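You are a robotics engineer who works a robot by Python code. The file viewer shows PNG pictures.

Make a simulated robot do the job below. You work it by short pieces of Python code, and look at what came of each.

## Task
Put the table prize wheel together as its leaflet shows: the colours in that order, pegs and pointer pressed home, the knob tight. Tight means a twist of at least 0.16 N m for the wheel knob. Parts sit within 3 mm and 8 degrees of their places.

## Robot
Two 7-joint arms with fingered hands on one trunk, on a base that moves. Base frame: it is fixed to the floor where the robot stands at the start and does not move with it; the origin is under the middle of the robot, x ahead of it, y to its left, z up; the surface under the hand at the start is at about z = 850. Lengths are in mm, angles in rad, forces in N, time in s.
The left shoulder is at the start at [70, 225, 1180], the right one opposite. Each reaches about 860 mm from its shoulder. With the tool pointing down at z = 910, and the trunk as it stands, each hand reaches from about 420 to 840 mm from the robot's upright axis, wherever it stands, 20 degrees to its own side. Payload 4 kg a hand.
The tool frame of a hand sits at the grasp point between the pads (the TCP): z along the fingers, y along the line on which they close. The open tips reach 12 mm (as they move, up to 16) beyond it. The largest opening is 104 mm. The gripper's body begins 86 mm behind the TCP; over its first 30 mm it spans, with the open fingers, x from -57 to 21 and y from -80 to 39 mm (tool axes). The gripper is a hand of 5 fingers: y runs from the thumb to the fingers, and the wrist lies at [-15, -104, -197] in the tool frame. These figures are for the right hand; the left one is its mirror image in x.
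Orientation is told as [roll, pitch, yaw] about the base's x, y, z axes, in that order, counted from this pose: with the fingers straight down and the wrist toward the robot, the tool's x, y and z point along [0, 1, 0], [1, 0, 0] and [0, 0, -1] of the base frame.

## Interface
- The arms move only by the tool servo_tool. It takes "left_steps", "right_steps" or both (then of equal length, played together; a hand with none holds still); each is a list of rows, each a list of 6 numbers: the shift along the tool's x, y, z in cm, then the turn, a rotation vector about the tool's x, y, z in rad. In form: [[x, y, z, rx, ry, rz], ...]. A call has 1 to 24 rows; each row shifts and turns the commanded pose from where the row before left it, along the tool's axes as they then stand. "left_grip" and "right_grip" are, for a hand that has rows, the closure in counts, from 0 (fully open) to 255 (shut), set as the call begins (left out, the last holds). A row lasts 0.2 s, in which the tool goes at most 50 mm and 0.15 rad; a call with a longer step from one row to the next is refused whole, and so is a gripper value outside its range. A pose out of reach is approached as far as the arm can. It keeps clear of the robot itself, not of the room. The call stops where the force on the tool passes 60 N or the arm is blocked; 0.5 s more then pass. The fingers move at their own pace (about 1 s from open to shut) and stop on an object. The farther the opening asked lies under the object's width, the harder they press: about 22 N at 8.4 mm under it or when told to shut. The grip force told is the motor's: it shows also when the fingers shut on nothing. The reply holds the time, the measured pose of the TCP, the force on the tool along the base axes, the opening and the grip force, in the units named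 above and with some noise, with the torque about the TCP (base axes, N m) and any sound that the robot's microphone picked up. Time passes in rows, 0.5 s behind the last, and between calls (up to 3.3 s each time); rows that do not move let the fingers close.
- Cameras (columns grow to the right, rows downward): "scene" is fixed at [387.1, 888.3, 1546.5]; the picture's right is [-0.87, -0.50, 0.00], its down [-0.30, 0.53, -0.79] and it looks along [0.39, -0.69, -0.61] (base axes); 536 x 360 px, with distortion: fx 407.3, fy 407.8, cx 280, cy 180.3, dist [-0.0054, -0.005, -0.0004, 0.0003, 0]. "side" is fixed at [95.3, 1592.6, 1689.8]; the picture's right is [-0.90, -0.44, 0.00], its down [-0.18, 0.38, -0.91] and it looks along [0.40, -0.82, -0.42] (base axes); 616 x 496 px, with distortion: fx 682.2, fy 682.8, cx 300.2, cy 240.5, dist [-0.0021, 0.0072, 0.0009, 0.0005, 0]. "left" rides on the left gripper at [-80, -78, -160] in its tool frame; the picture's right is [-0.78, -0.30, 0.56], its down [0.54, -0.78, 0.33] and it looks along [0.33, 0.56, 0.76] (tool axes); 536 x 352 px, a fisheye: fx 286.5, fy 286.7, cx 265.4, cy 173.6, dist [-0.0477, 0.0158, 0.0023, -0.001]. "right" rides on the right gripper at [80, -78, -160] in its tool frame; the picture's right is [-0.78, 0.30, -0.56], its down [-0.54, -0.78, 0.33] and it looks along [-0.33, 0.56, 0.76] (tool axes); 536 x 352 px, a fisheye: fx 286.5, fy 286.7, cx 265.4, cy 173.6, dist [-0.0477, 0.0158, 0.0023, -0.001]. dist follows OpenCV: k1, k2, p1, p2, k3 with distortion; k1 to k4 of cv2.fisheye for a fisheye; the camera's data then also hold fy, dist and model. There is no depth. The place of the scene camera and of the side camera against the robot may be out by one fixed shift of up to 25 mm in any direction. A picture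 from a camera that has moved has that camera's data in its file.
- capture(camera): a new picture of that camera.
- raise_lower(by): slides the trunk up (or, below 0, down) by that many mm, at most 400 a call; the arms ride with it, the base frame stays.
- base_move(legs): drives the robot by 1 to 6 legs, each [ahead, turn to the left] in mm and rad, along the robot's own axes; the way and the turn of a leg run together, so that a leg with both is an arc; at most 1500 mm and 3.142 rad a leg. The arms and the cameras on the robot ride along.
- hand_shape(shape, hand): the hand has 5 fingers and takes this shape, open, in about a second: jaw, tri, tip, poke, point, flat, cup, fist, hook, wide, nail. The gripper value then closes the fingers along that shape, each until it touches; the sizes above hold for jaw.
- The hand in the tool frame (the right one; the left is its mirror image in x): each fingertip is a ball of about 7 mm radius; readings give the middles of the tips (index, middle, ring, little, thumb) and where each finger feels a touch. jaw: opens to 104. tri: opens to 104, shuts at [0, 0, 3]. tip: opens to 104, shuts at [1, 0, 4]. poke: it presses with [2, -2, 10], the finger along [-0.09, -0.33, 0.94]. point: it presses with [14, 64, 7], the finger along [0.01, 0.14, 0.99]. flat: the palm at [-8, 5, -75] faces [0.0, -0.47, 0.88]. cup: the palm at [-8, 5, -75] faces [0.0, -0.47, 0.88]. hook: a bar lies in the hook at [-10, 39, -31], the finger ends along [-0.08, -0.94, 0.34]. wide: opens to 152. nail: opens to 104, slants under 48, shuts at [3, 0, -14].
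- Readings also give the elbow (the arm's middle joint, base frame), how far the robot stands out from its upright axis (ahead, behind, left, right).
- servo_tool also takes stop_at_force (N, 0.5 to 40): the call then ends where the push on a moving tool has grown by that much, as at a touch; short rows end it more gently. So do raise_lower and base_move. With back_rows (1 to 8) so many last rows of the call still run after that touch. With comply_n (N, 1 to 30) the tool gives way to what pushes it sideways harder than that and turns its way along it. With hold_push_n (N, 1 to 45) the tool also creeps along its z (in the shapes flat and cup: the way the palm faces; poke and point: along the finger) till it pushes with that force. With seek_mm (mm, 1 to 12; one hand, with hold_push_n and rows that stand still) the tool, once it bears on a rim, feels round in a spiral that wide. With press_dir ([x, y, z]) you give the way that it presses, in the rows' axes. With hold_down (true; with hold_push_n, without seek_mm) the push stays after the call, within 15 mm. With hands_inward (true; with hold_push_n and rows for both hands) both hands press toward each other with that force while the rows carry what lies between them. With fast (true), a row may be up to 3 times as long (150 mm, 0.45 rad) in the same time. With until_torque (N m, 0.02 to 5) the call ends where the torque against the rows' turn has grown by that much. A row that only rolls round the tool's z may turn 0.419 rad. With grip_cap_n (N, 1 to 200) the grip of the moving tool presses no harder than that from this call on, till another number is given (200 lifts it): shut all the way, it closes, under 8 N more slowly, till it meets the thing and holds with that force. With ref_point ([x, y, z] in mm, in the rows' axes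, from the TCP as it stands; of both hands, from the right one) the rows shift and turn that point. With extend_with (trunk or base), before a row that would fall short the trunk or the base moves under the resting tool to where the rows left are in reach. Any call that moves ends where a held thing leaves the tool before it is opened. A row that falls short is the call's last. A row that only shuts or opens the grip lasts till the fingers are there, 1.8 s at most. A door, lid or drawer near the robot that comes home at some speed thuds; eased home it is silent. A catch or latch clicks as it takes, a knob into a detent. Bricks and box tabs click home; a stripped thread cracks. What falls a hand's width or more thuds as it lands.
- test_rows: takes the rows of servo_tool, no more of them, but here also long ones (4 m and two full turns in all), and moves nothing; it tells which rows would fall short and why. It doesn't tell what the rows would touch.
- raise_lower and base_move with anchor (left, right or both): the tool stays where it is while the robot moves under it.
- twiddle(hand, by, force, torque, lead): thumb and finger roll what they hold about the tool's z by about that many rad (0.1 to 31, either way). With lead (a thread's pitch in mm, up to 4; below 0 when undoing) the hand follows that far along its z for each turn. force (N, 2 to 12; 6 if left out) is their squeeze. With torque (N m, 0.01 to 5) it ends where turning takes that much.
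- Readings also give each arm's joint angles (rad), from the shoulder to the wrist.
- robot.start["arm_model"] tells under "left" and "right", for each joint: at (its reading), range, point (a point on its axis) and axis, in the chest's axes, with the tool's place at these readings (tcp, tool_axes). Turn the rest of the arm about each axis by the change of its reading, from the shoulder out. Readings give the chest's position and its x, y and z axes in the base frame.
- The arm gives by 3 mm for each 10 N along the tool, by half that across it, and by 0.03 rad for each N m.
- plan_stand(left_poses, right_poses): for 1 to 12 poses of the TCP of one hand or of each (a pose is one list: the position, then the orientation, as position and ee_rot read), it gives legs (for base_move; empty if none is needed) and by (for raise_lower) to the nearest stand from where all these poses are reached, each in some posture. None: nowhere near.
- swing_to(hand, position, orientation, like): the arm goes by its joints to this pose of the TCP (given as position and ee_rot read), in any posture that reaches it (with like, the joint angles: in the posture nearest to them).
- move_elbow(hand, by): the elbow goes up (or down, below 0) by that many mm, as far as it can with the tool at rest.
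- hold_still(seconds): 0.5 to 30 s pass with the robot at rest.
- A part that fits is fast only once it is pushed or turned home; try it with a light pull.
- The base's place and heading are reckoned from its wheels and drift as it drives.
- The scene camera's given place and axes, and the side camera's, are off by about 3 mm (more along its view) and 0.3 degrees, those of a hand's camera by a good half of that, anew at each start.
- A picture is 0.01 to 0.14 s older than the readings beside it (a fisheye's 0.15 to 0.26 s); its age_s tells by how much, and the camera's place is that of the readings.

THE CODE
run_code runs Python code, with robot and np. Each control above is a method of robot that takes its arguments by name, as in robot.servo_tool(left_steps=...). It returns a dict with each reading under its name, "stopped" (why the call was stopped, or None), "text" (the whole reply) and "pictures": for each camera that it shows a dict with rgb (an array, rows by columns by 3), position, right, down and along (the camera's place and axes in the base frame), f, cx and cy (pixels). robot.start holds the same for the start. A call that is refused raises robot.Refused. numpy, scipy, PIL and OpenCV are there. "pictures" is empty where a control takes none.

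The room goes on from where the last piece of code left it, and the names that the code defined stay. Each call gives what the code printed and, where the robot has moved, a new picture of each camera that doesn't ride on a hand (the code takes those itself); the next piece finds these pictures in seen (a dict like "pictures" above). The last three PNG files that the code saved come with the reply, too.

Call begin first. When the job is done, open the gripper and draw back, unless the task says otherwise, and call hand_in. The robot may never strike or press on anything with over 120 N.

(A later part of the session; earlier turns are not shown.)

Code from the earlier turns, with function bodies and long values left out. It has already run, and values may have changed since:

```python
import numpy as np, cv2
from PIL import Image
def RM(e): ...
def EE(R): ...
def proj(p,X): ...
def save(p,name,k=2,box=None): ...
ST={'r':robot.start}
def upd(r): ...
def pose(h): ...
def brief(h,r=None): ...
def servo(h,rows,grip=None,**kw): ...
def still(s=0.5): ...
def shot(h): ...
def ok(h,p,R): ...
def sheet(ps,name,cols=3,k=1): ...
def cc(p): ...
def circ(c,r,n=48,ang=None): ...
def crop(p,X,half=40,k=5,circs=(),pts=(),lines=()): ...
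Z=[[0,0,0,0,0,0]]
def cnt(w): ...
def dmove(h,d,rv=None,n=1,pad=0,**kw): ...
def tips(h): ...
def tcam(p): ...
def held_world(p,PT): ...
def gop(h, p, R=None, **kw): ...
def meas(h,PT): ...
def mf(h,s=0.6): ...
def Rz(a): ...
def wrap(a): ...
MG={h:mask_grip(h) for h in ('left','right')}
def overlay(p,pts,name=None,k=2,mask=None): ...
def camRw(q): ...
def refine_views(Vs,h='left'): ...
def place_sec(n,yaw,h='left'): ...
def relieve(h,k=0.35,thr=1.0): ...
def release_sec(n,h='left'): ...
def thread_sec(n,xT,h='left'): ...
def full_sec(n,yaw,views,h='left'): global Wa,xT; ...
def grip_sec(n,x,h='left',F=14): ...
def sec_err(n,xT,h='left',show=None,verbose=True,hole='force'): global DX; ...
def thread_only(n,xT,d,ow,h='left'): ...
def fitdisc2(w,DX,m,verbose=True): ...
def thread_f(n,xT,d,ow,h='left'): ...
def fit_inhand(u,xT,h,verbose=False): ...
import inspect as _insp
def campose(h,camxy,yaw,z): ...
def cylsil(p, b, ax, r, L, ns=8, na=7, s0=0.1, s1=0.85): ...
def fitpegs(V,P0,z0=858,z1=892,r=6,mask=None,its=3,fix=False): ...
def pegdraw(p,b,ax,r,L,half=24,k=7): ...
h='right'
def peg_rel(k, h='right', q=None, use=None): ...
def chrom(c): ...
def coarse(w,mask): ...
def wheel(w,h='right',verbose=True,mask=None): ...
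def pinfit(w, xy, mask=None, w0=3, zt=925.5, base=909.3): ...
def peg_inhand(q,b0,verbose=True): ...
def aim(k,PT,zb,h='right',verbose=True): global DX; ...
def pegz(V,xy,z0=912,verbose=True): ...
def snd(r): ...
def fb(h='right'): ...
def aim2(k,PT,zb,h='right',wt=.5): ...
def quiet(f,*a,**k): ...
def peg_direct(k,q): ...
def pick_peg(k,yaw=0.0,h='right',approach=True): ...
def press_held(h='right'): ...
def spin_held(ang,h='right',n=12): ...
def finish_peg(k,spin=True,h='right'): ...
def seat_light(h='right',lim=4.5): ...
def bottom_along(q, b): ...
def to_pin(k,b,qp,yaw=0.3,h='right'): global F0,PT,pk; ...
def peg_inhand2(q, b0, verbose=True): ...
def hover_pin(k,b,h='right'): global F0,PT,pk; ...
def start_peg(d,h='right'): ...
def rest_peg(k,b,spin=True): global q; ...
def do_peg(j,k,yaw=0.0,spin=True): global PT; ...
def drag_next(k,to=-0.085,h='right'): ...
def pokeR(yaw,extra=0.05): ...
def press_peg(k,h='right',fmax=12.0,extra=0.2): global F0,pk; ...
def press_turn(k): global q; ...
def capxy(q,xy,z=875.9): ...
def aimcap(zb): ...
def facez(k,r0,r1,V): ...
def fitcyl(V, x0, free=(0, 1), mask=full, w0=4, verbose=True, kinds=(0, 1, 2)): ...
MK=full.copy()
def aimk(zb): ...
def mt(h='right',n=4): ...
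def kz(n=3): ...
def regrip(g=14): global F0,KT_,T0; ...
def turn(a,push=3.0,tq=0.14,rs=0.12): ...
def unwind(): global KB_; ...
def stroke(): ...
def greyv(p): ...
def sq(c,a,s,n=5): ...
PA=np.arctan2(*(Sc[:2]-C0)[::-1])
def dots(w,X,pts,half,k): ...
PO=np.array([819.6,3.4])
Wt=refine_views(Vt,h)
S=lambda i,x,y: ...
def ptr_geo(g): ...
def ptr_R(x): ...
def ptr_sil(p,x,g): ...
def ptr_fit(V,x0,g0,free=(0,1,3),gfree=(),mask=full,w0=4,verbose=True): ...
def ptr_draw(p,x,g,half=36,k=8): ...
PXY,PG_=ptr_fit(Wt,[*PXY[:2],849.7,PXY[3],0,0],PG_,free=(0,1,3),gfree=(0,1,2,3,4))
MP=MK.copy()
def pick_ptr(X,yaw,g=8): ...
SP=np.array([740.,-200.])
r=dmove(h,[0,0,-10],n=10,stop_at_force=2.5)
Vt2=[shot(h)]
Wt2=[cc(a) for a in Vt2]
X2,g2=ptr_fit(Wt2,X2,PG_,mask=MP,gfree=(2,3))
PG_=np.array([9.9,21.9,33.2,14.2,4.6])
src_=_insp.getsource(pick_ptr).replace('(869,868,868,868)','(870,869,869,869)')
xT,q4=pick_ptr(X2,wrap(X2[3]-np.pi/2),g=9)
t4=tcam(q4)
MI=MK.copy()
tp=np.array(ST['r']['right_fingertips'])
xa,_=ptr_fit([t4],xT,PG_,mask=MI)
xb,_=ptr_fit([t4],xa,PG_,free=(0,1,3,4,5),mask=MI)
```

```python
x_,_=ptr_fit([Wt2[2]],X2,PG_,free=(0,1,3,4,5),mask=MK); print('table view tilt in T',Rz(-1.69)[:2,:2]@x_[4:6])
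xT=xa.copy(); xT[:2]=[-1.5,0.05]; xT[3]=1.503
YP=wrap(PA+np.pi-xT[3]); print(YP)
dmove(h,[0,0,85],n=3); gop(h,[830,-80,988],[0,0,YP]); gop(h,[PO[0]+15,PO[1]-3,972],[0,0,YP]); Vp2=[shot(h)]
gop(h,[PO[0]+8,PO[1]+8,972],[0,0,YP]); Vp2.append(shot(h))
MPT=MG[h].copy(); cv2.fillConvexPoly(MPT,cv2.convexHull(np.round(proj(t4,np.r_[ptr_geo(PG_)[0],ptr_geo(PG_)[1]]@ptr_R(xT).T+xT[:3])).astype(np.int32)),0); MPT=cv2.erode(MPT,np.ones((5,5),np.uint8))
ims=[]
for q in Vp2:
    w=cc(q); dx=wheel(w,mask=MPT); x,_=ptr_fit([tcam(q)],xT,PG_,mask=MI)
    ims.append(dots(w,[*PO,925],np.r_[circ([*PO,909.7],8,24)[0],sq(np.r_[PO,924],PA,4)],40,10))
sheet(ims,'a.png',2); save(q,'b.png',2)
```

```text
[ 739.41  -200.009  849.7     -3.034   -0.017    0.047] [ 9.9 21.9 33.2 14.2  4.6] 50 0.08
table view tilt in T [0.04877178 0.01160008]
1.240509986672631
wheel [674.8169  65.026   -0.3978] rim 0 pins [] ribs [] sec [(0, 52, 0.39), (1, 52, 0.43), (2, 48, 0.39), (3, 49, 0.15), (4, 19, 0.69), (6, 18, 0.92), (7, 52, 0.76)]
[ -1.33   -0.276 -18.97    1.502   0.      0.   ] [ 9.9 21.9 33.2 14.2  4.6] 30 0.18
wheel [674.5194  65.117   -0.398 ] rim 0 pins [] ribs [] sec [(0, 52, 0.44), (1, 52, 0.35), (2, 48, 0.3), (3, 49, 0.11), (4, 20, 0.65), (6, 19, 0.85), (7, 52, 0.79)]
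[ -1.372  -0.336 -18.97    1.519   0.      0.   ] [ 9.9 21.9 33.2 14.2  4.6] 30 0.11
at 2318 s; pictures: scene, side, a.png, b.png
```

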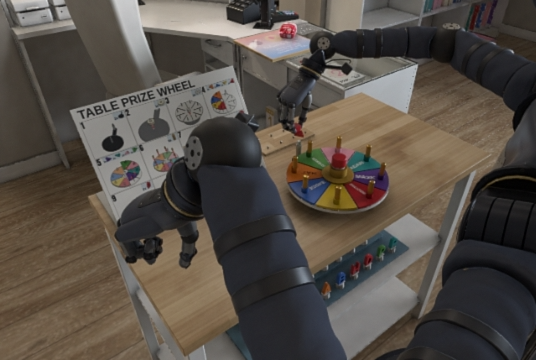

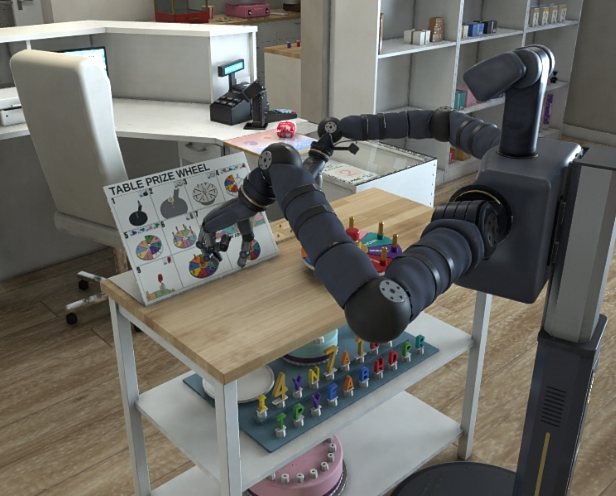

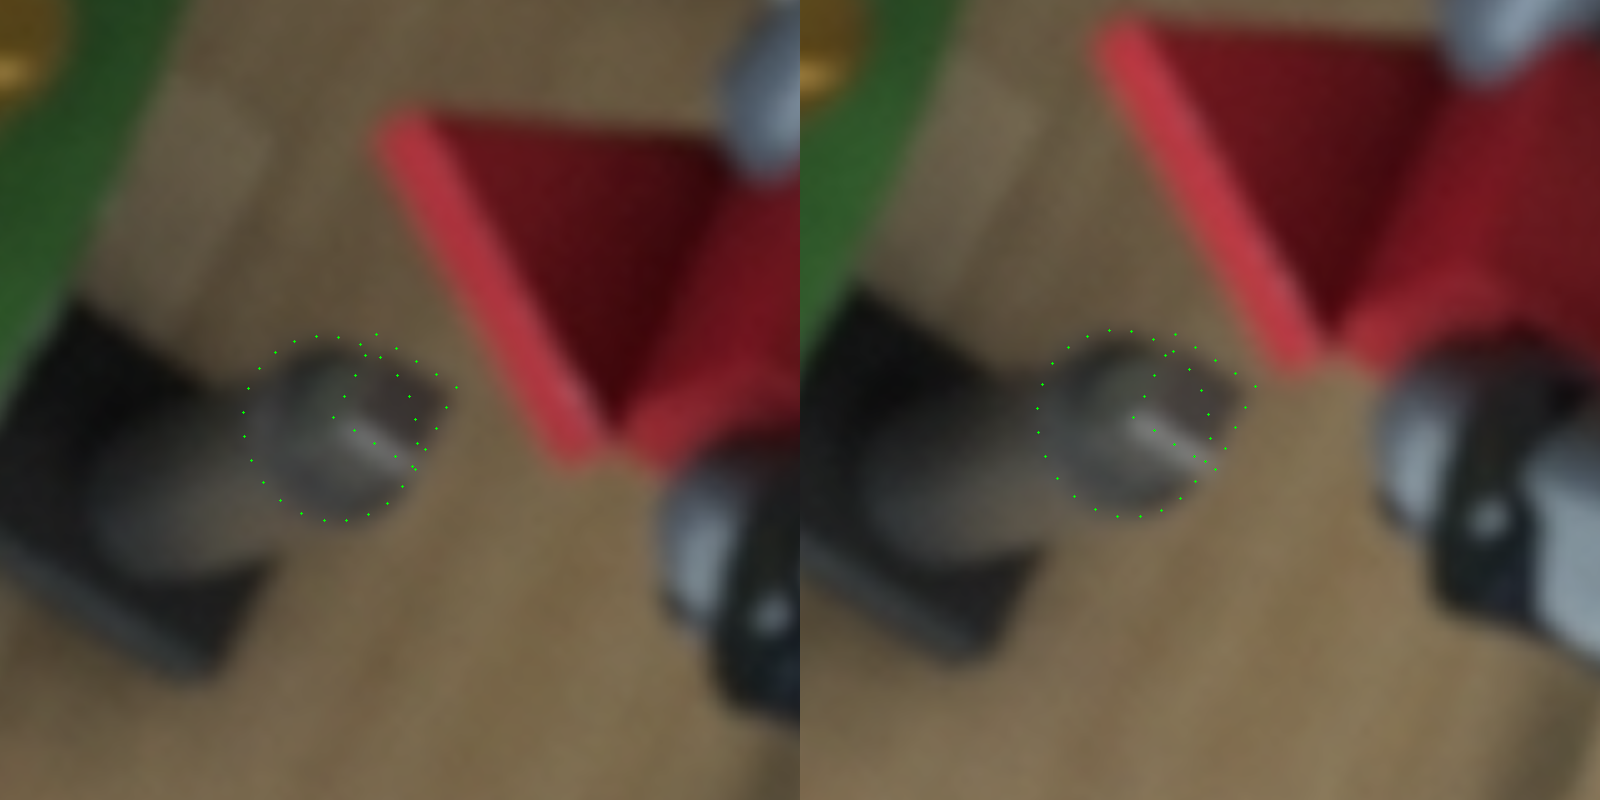

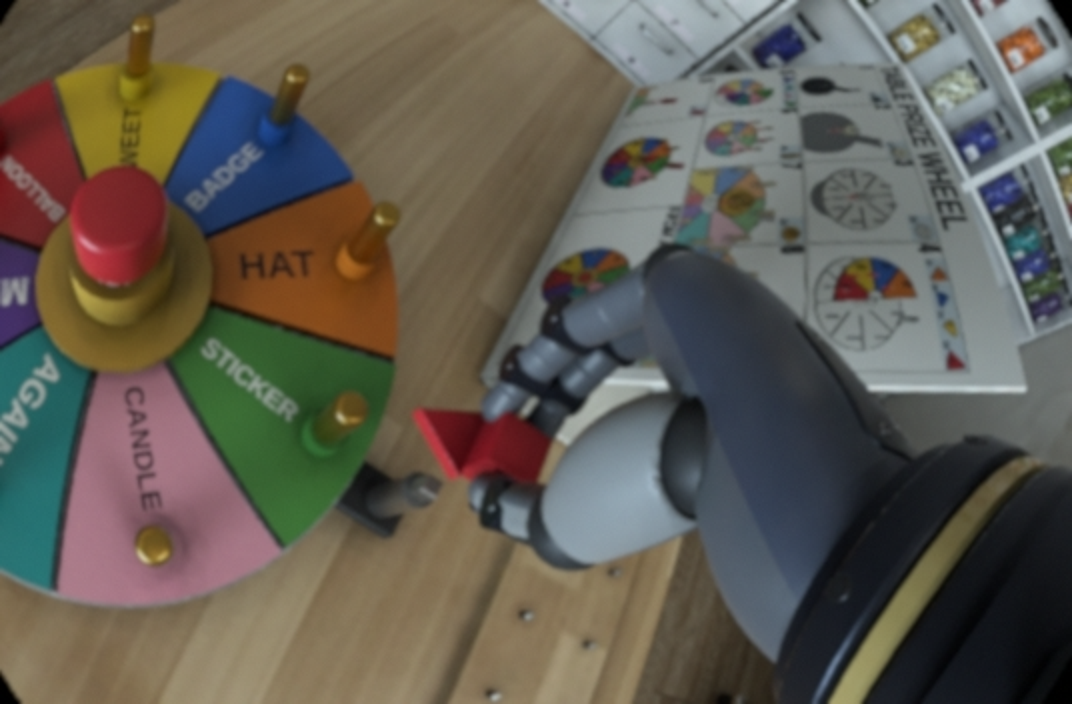

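```python
POFF=np.array([145.2,-62.2]); PA=-0.402; xT[:2]=[-1.35,-.2]; xT[3]=1.51
def aimp(zb):
    q=shot(h); dx=wheel(cc(q),mask=MPT,verbose=False); x,_=ptr_fit([tcam(q)],xT,PG_,mask=MI,verbose=False); t=held_world(q,xT[:3]); c=dx[:2]+POFF; d=np.r_[c-t[:2],zb-t[2]]
    v=camRw(q)@np.array([np.cos(x[3]),np.sin(x[3]),0]); ey=wrap(PA+np.pi+(dx[2]+0.398)-np.arctan2(v[1],v[0]))
    print('  aim',d.round(1),round(ey,3),'at',t.round(1),'inhand',x[[0,1,3]].round(2),dx.round(3)); return d,ey,q,c
for zb in (940,929,929,929):
    d,ey,q,c=aimp(zb)
    if zb==929 and np.linalg.norm(d[:2])<.4 and abs(ey)<.012 and abs(d[2])<2: break
    dmove(h,[d[0],d[1],0],rv=[0,0,ey]); r=dmove(h,[0,0,d[2]],n=2,pad=1); still()
d,ey,q,c=aimp(929); F0=mf(h); Q=[q]
dmove(h,[d[0]*.7,d[1]*.7,0]); r=dmove(h,[0,0,-12],n=12,stop_at_force=2); print(bool(r['stopped']),mf(h)-F0); d,ey,q,c=aimp(929); Q.append(q)
sheet([dots(cc(q),[*c,925],np.r_[circ([*c,909.7],8,24)[0],sq(np.r_[c,924],PA,4),sq(held_world(q,xT[:3]),PA,10)],45,9) for q in Q],'a.png',2)
```

```text
aim [ -7.9  -6.6 -12.5] -0.017 at [827.6   9.5 952.5] inhand [-1.46 -0.35  1.52] [674.536  65.095  -0.398]
  aim [-0.4  0.7 -9.6] -0.008 at [819.8   2.8 938.6] inhand [-1.42 -0.24  1.52] [674.146  65.735  -0.399]
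  aim [-0.7  0.6  0.3] 0.02 at [820.2   2.1 928.7] inhand [-1.76 -0.25  1.5 ] [674.302  64.933  -0.4  ]
  aim [ 0.5 -0.3  0.6] 0.0 at [819.4   2.8 928.4] inhand [-1.67 -0.18  1.5 ] [674.696  64.687  -0.398]
  aim [ 0.1 -0.1 -0.4] 0.021 at [818.7   3.2 929.4] inhand [-1.66  0.38  1.48] [673.615  65.314  -0.399]
True [-0.18 -0.75 -0.33]
  aim [-0.3  0.4  6.1] 0.04 at [819.4   2.1 922.9] inhand [-2.1   0.44  1.46] [673.811  64.733  -0.398]
at 2329 s; pictures: scene, side, a.png
```

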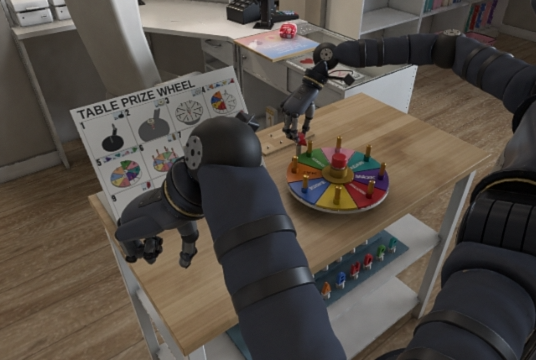

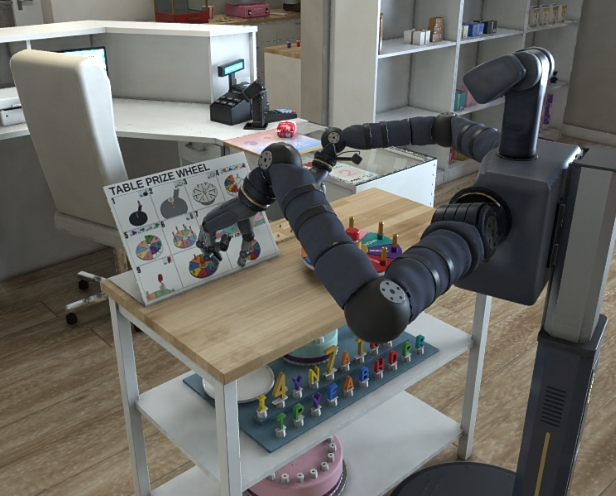

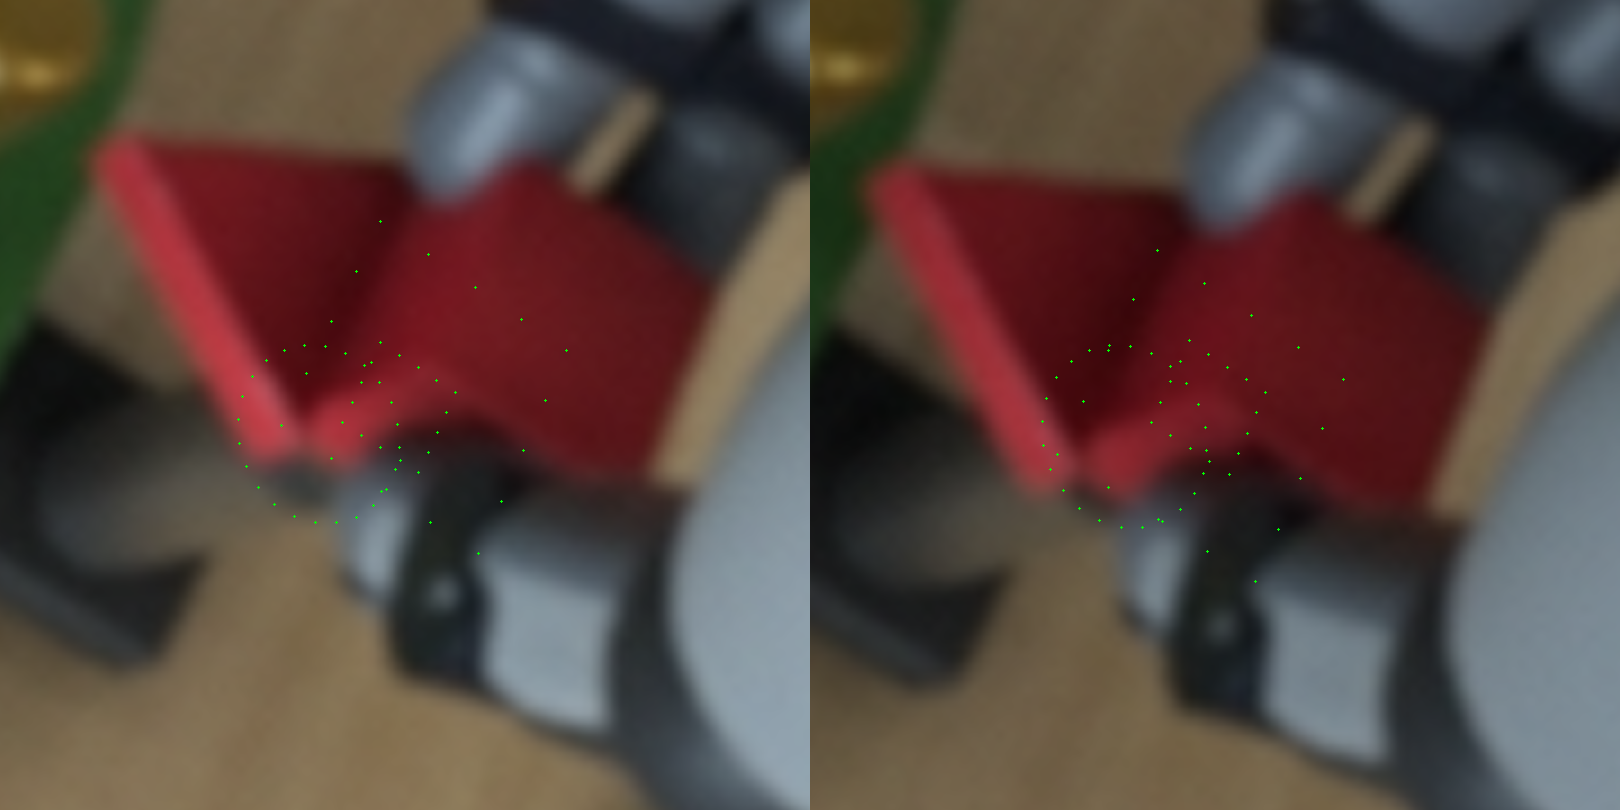

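```python
tips(h); brief(h)
ims=[]
for a in (q4,Vp2[1],Q[0],Q[1]):
    x,_=ptr_fit([tcam(a)],xT,PG_,free=(0,1,3,4,5),mask=MI); ims.append(ptr_draw(tcam(a),xT,PG_,45,8))
sheet(ims,'a.png',2)
```

```text
tips [[8.0, 14.3, 4.3], [-8.2, 14.1, 4.1]] [0.2, -16.6, 3.6] touch [[9.5, 10.4, 4.1], [-8.2, 9.0, 4.4], None, None, [0.4, -11.7, 2.0]]
right t 2329.4 p [820.1, 2.6, 942.4] e [-0.002, -0.003, 1.236] F [-0.1, 0.2, -0.8] T [0.0, 0.01, 0.0] w 15.8 g 8.8 stop None
[ -1.835   0.398 -18.97    1.512   0.05    0.074] [ 9.9 21.9 33.2 14.2  4.6] 30 0.1
[ -1.607  -0.063 -18.97    1.524   0.025   0.034] [ 9.9 21.9 33.2 14.2  4.6] 31 0.11
[ -2.146   1.093 -18.97    1.501   0.069   0.069] [ 9.9 21.9 33.2 14.2  4.6] 30 0.09
[ -2.372   1.397 -18.97    1.496   0.089   0.042] [ 9.9 21.9 33.2 14.2  4.6] 31 0.15
at 2329 s; pictures: a.png
```

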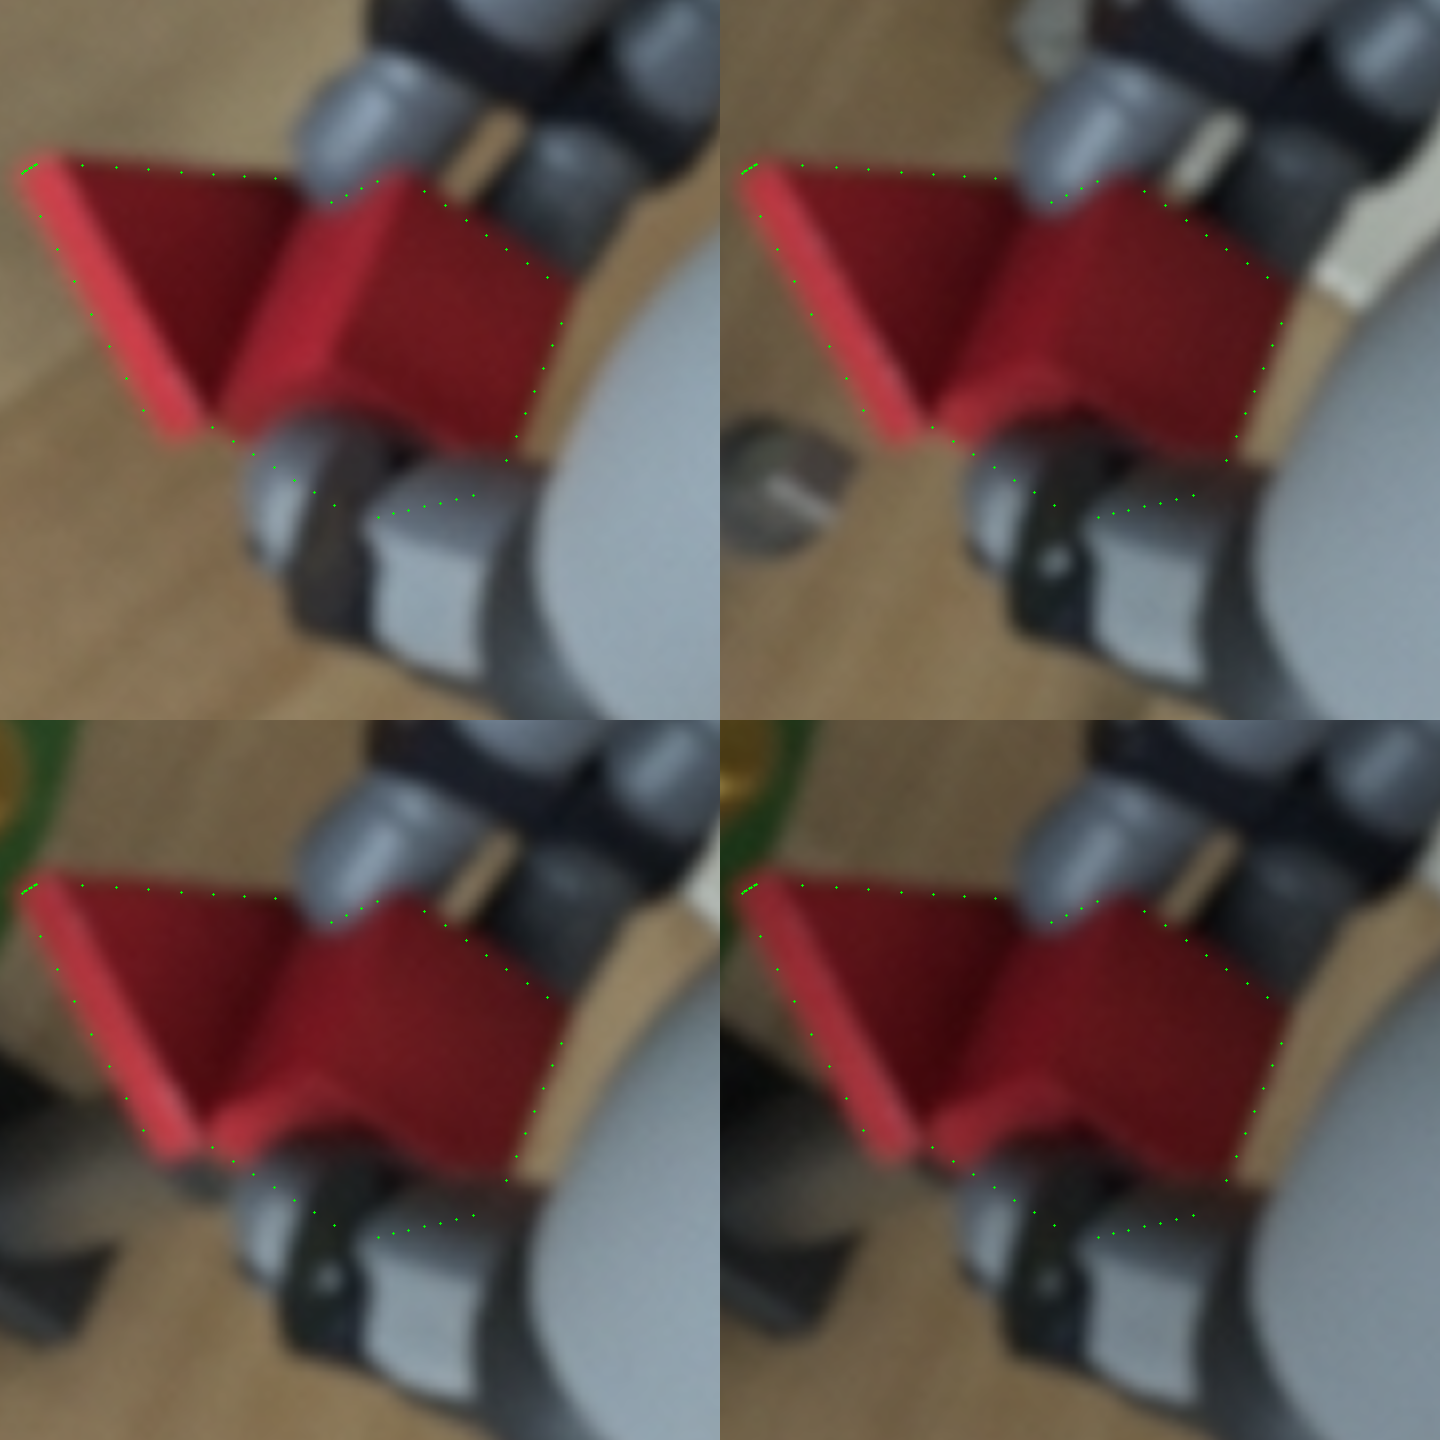

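```python
xT[:2]=[-2.0,.45]; xT[3]=1.48
dmove(h,[0,0,1.5]); dmove(h,[.55,.75,0],rv=[0,0,.03],pad=1); still(); d,ey,q,c=aimp(929)
dmove(h,[d[0]*.6,d[1]*.6,0],rv=[0,0,ey*.6]); 
for i in range(3):
    r=dmove(h,[0,0,-5],n=6,stop_at_force=3); F=mf(h)-F0; print(bool(r['stopped']),F.round(1),snd(r)[1:]); d,ey,q,c=aimp(929)
    if r['stopped']: break
Image.fromarray(ptr_draw(tcam(q),xT,PG_,50,8)).save('a.png')
```

```text
aim [-0.1 -0.2  6.3] -0.013 at [820.2   3.2 922.7] inhand [-1.81  0.27  1.48] [674.87   65.201  -0.399]
True [ 0.4 -0.9  1.1] []
  aim [0.3 0.6 5.6] -0.024 at [819.4   3.8 923.4] inhand [-1.65  0.08  1.5 ] [674.47   66.619  -0.399]
at 2334 s; pictures: scene, side, a.png
```

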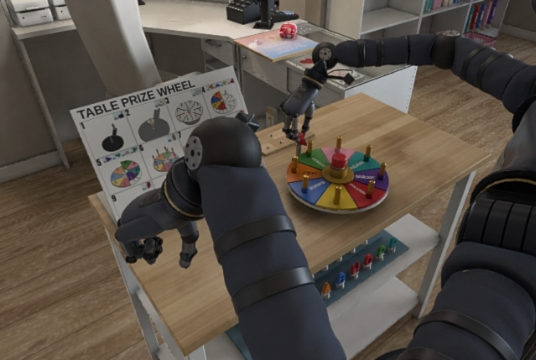

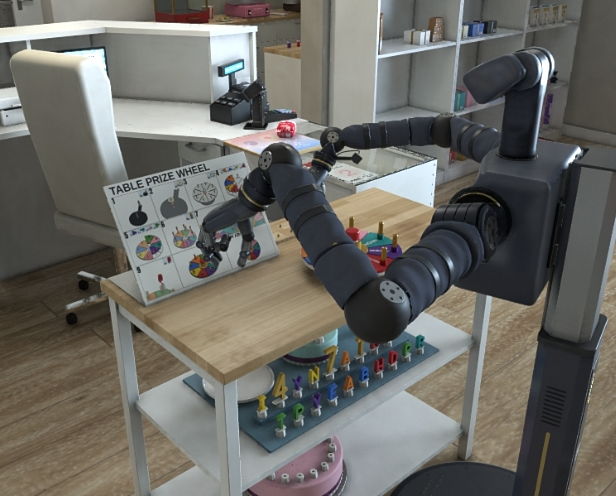

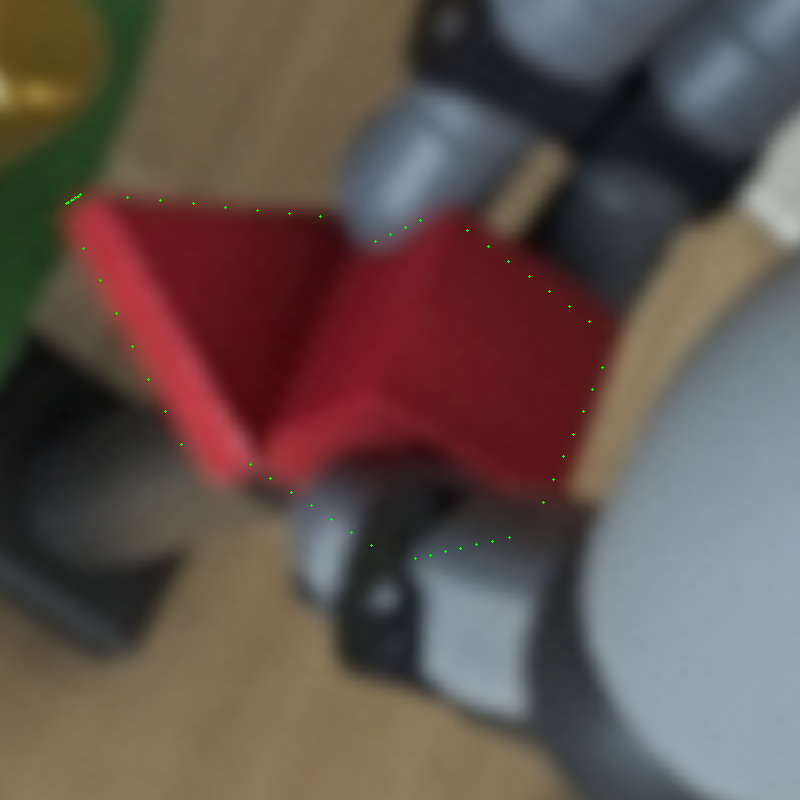

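```python
xT[:2]=[-1.8,.25]; xT[3]=1.49
def pz(): return np.mean([meas(h,xT[:3])[2] for i in range(2)])
for rows in (Z*5,[[0,0,0,0,0,.02]]*3+Z,[[0,0,0,0,0,-.02]]*6+Z,[[0,0,0,0,0,.02]]*3+Z):
    r=servo(h,rows,hold_push_n=3,ref_point=[.25,-1.8,0]); s_=snd(r); F=mf(h)-F0; z=pz(); print(z.round(1),F.round(1),ST['r']['right_wrist_torque'],s_); d,ey,q,c=aimp(929)
    if z<920.5: break
    if np.hypot(*F[:2])>.6: dmove(h,[F[0]*.4,F[1]*.4,0],pad=1)
Image.fromarray(ptr_draw(tcam(q),xT,PG_,50,8)).save('a.png')
```

```text
921.5 [-0.7 -1.   0.5] [0.01, -0.02, 0.01] []
  aim [0.  1.1 7.5] 0.03 at [819.3   1.1 921.5] inhand [-2.08  0.63  1.45] [674.112  64.358  -0.4  ]
917.5 [-0.6  0.2  0.5] [0.01, 0.05, 0.04] []
  aim [ 0.5  1.2 11.5] 0.047 at [819.    2.3 917.5] inhand [-1.81  0.28  1.49] [674.355  65.676  -0.4  ]
at 2338 s; pictures: scene, side, a.png
```

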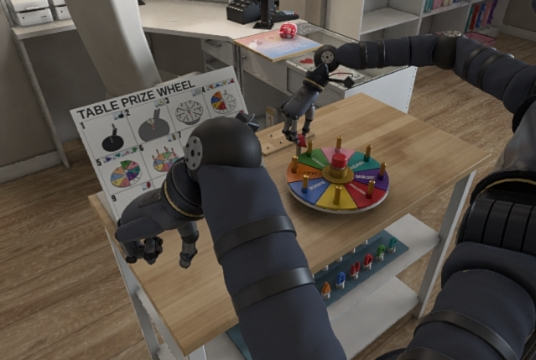

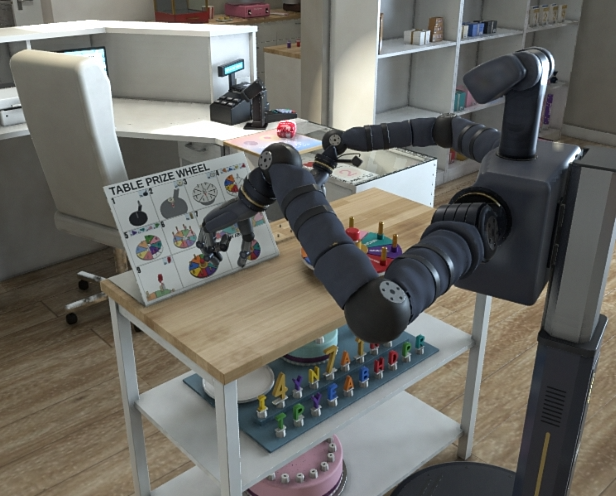

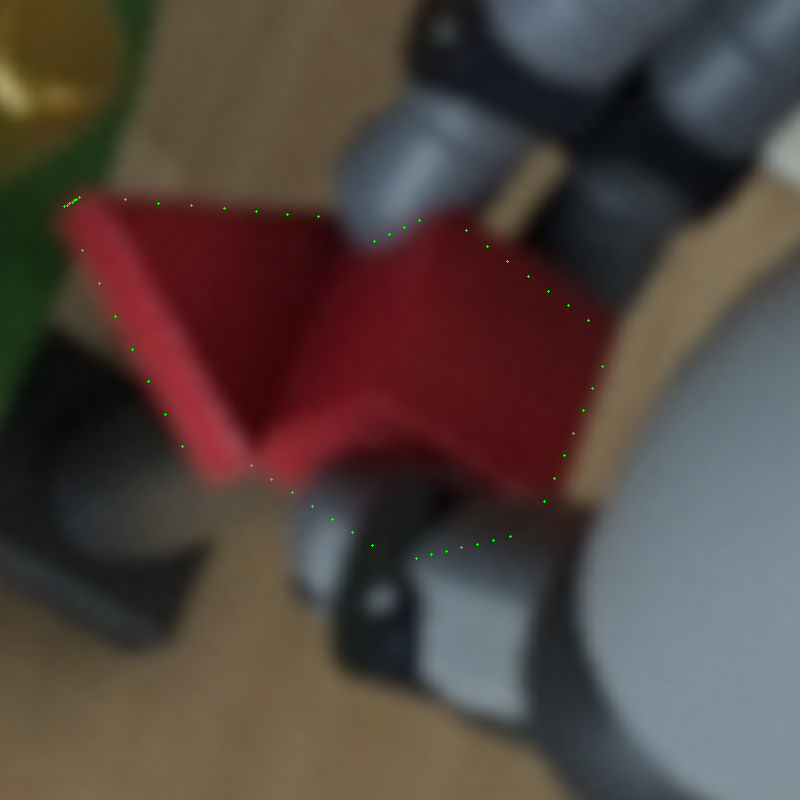

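```python
dmove(h,[0,0,0],rv=[0,0,.02],pad=1)
for i in range(8):
    r=dmove(h,[F[0]*.3,F[1]*.3,-1.8],n=2,pad=1); s_=snd(r); F=mf(h)-F0; z=pz(); print(z.round(1),F.round(1),s_)
    if F[2]>5 or z<908: break
d,ey,q,c=aimp(929); tips(h); Image.fromarray(ptr_draw(tcam(q),xT,PG_,50,8)).save('a.png')
```

```text
914.7 [-0.8 -1.3  1.2] []
913.2 [-0.3  0.   0.9] []
911.6 [-0.3  0.8  0.2] []
911.5 [-1.1 -0.3  3.1] ['heard: snap']
911.4 [-0.7 -0.6  4.7] []
910.6 [-0.3 -0.8  7.7] []
  aim [ 0.8  0.2 18.4] 0.029 at [819.4   2.6 910.6] inhand [-1.96  0.27  1.49] [674.947  64.971  -0.399]
tips [[9.2, 14.2, 2.9], [-8.9, 14.1, 3.7]] [1.5, -16.7, 2.7] touch [[9.1, 11.8, 6.8], [-7.8, 8.1, 3.9], None, None, [-0.1, -11.4, 3.3]]
at 2346 s; pictures: scene, side, a.png
```

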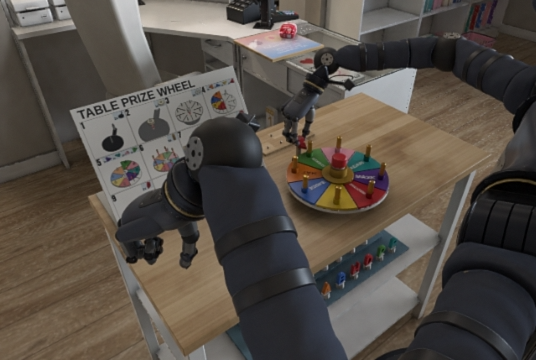

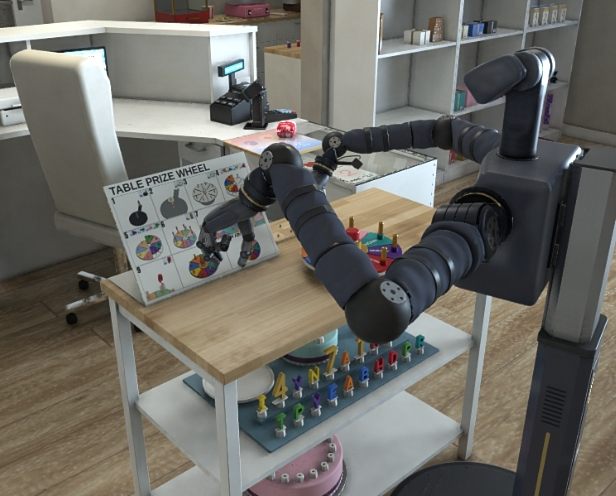

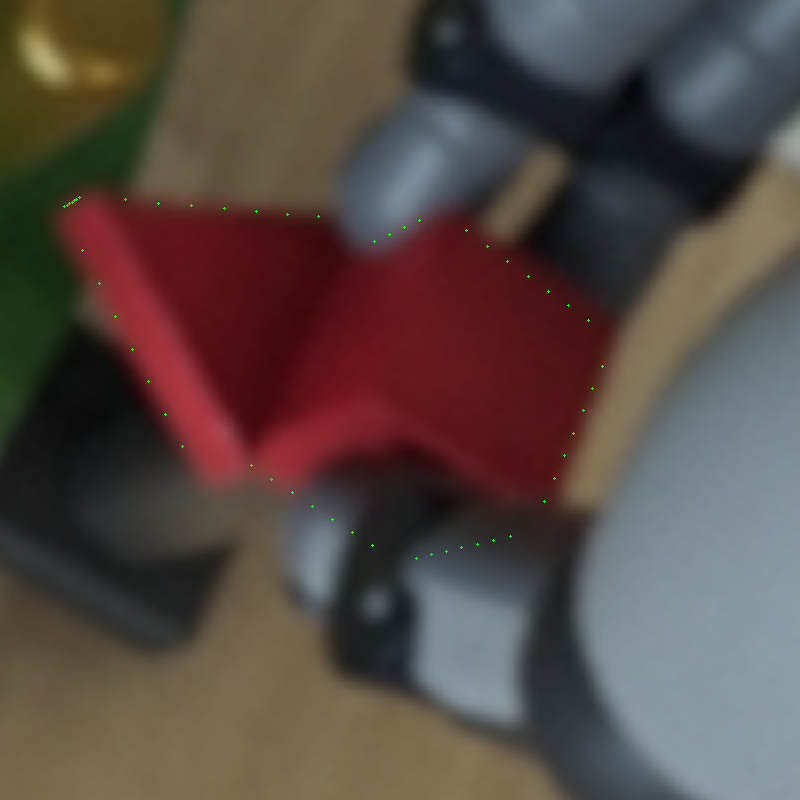

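```python
dmove(h,[0,0,2],pad=1); servo(h,Z*3,cnt(38),grip_cap_n=6); dmove(h,[0,0,55],n=4,pad=1); still(); qa=shot(h)
xw,_=ptr_fit([cc(qa)],[*PO,910.5,PA+np.pi,0,0],PG_,mask=MK)
gop(h,[830,-60,1020],[0,0,0.3]); servo(h,Z*2,cnt(40),grip_cap_n=22); upd(robot.hand_shape(shape='poke',hand=h)); still(1.5)
R=pokeR(0.3,0.2); gop(h,[*PO,985],R); 
for zb in (960,945,945):
    q=shot(h); dx=wheel(cc(q),verbose=False); t=held_world(q,fb()); d=np.r_[PO-t[:2],zb-t[2]]; print(d.round(1),dx.round(3)); dmove(h,d,n=2,pad=1); still()
q=shot(h); overlay(cc(q),np.r_[[held_world(q,fb())],sq(np.r_[PO,932],PA,10)],'a.png',2.5); F0=mf(h)
```

```text
[819.265   3.052 910.5     2.723   0.      0.   ] [ 9.9 21.9 33.2 14.2  4.6] 53 0.3
[  0.2  -2.3 -23.7] [677.126  64.83   -0.397]
[  0.   -0.2 -13.6] [676.625  65.524  -0.403]
[-1.6  0.4  1. ] [676.879  66.426  -0.404]
at 2363 s; pictures: scene, side, a.png
```

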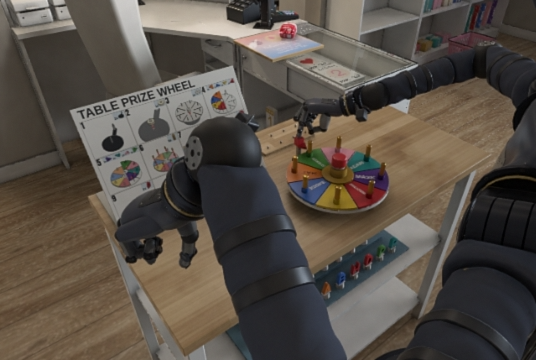

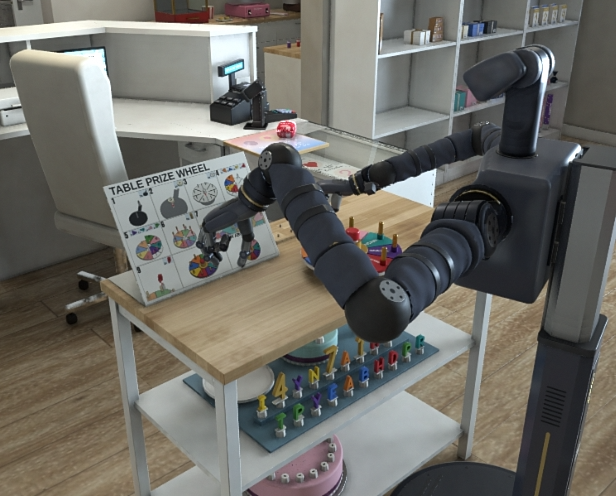

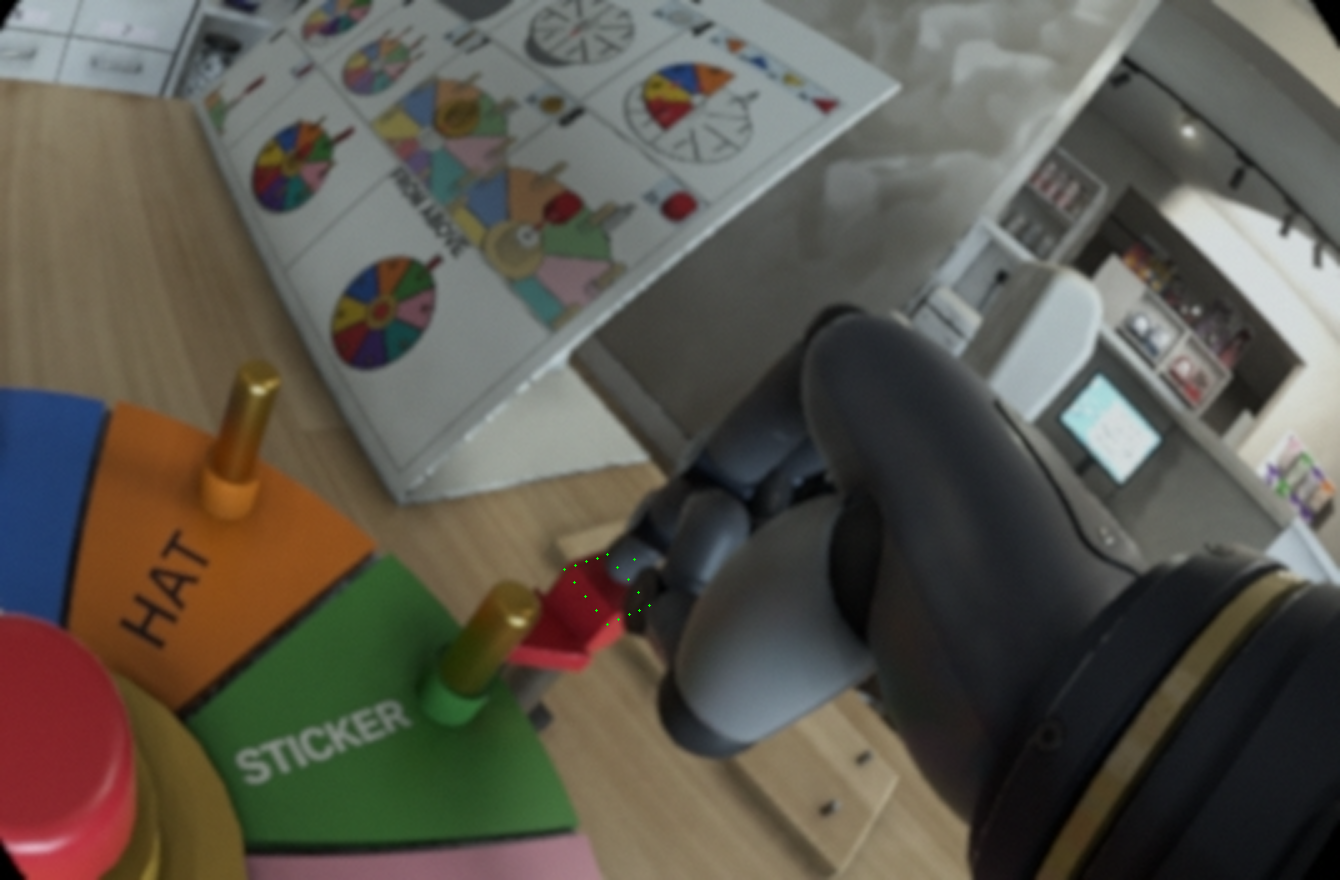

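```python
r=dmove(h,[0,0,-12],n=10,stop_at_force=2.5); assert r['stopped']; er=np.array([np.cos(.3),np.sin(.3),0]); L=[]
for i in range(12):
    F=mf(h)-F0; z=np.mean([meas(h,fb())[2] for j in range(2)]); fy=ST['r']['right_fingertips'][0][1]; print(z.round(1),F.round(1),fy,ST['r'].get('right_touch'),snd(r)[-1:] if i else '')
    if F[2]>14 or (i>1 and F[2]<1): break
    s=er*(-.8 if fy<1.5 else 0); r=dmove(h,[s[0],s[1],-1.4],n=2,pad=1)
dmove(h,[0,0,60],n=4,pad=1); still()
```

```text
942.3 [0.5 0.  1.8] 0.2 [[2.0, -2.1, 7.9], None, None, None, None] 
941.1 [1.1 0.  3.6] 0.2 [[2.4, -1.7, 8.6], None, None, None, None] []
940.8 [ 0.9 -0.4  4.5] 1.4 [[1.9, -0.7, 6.8], None, None, None, None] []
941.1 [-0.6  0.1  5.5] 3.5 [[1.3, 0.0, 7.1], None, None, None, None] []
941.0 [-0.9  0.2  6.8] 3.5 [[1.1, 1.1, 7.9], None, None, None, None] []
940.9 [-1.3  0.1  8.1] 3.5 [[1.3, 0.2, 7.2], None, None, None, None] []
940.3 [-1.6 -0.2  9.5] 3.2 [[1.0, 1.0, 8.5], None, None, None, None] []
940.5 [-2.  -0.7 11.1] 3.2 [[1.1, 1.9, 7.9], None, None, None, None] []
940.7 [-2.6  0.  13. ] 3.0 [[0.8, 3.1, 7.8], None, None, None, None] []
940.3 [-1.9 -0.3 14.9] 2.8 [[0.9, 1.6, 8.3], None, None, None, None] []
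at 2380 s; pictures: scene, side
```

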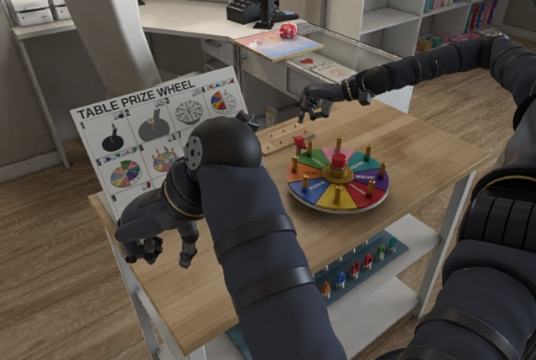

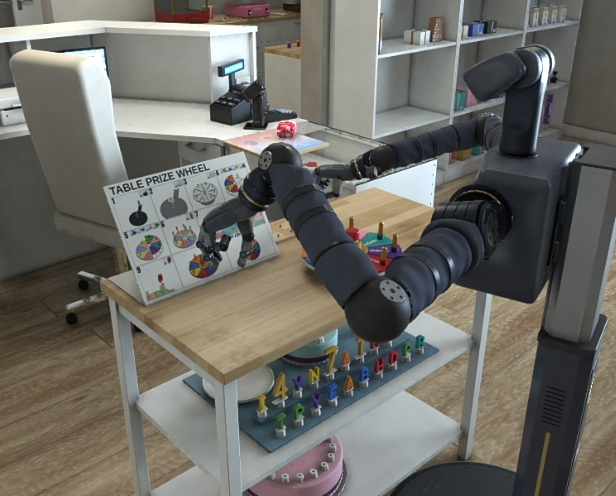

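```python
gop(h,[820,-80,1020],[0,0,0.3]); upd(robot.hand_shape(shape='tri',hand=h)); still(1.5); servo(h,Z*5,cnt(30),grip_cap_n=10); still()
Vf=[]
for p,yaw in [([850,-35,965],0.5),([860,-20,965],-0.35),([825,-10,970],-1.1),([830,-60,965],0.0),([860,-85,915],1.3),([850,-110,885],1.45)]:
    o,t=ok(h,p,RM([0,0,yaw])); print(o)
    if o:
        if p[2]<945 and pose(h)[0][2]>945: gop(h,[p[0],p[1],965],[0,0,yaw])
        gop(h,p,[0,0,yaw]); Vf.append(shot(h))
Wf=refine_views(Vf,h)
xw,_=ptr_fit(Wf,[*PO,911,PA+np.pi,0,0],PG_,free=(0,1,2,3),mask=MG[h]); xw2,_=ptr_fit(Wf,xw,PG_,free=(0,1,2,3,4,5),mask=MG[h]); xw3,_=ptr_fit(Wf,xw,PG_,free=(0,1,2,3),gfree=(1,4),mask=MG[h])
sheet([ptr_draw(w,xw,PG_,40,7) for w in Wf],'a.png',3); Image.fromarray(crop(Wf[-1],[*PO,905],36,14)).save('b.png')
```

```text
True
True
True
True
True
True
[819.092   2.459 911.414   2.746   0.      0.   ] [ 9.9 21.9 33.2 14.2  4.6] 351 0.34
[818.976   2.704 911.406   2.749   0.019   0.009] [ 9.9 21.9 33.2 14.2  4.6] 355 0.35
[819.138   2.511 910.731   2.74    0.      0.   ] [ 9.9  23.41 33.2  14.2   7.48] 352 0.33
at 2402 s; pictures: scene, side, a.png, b.png
```

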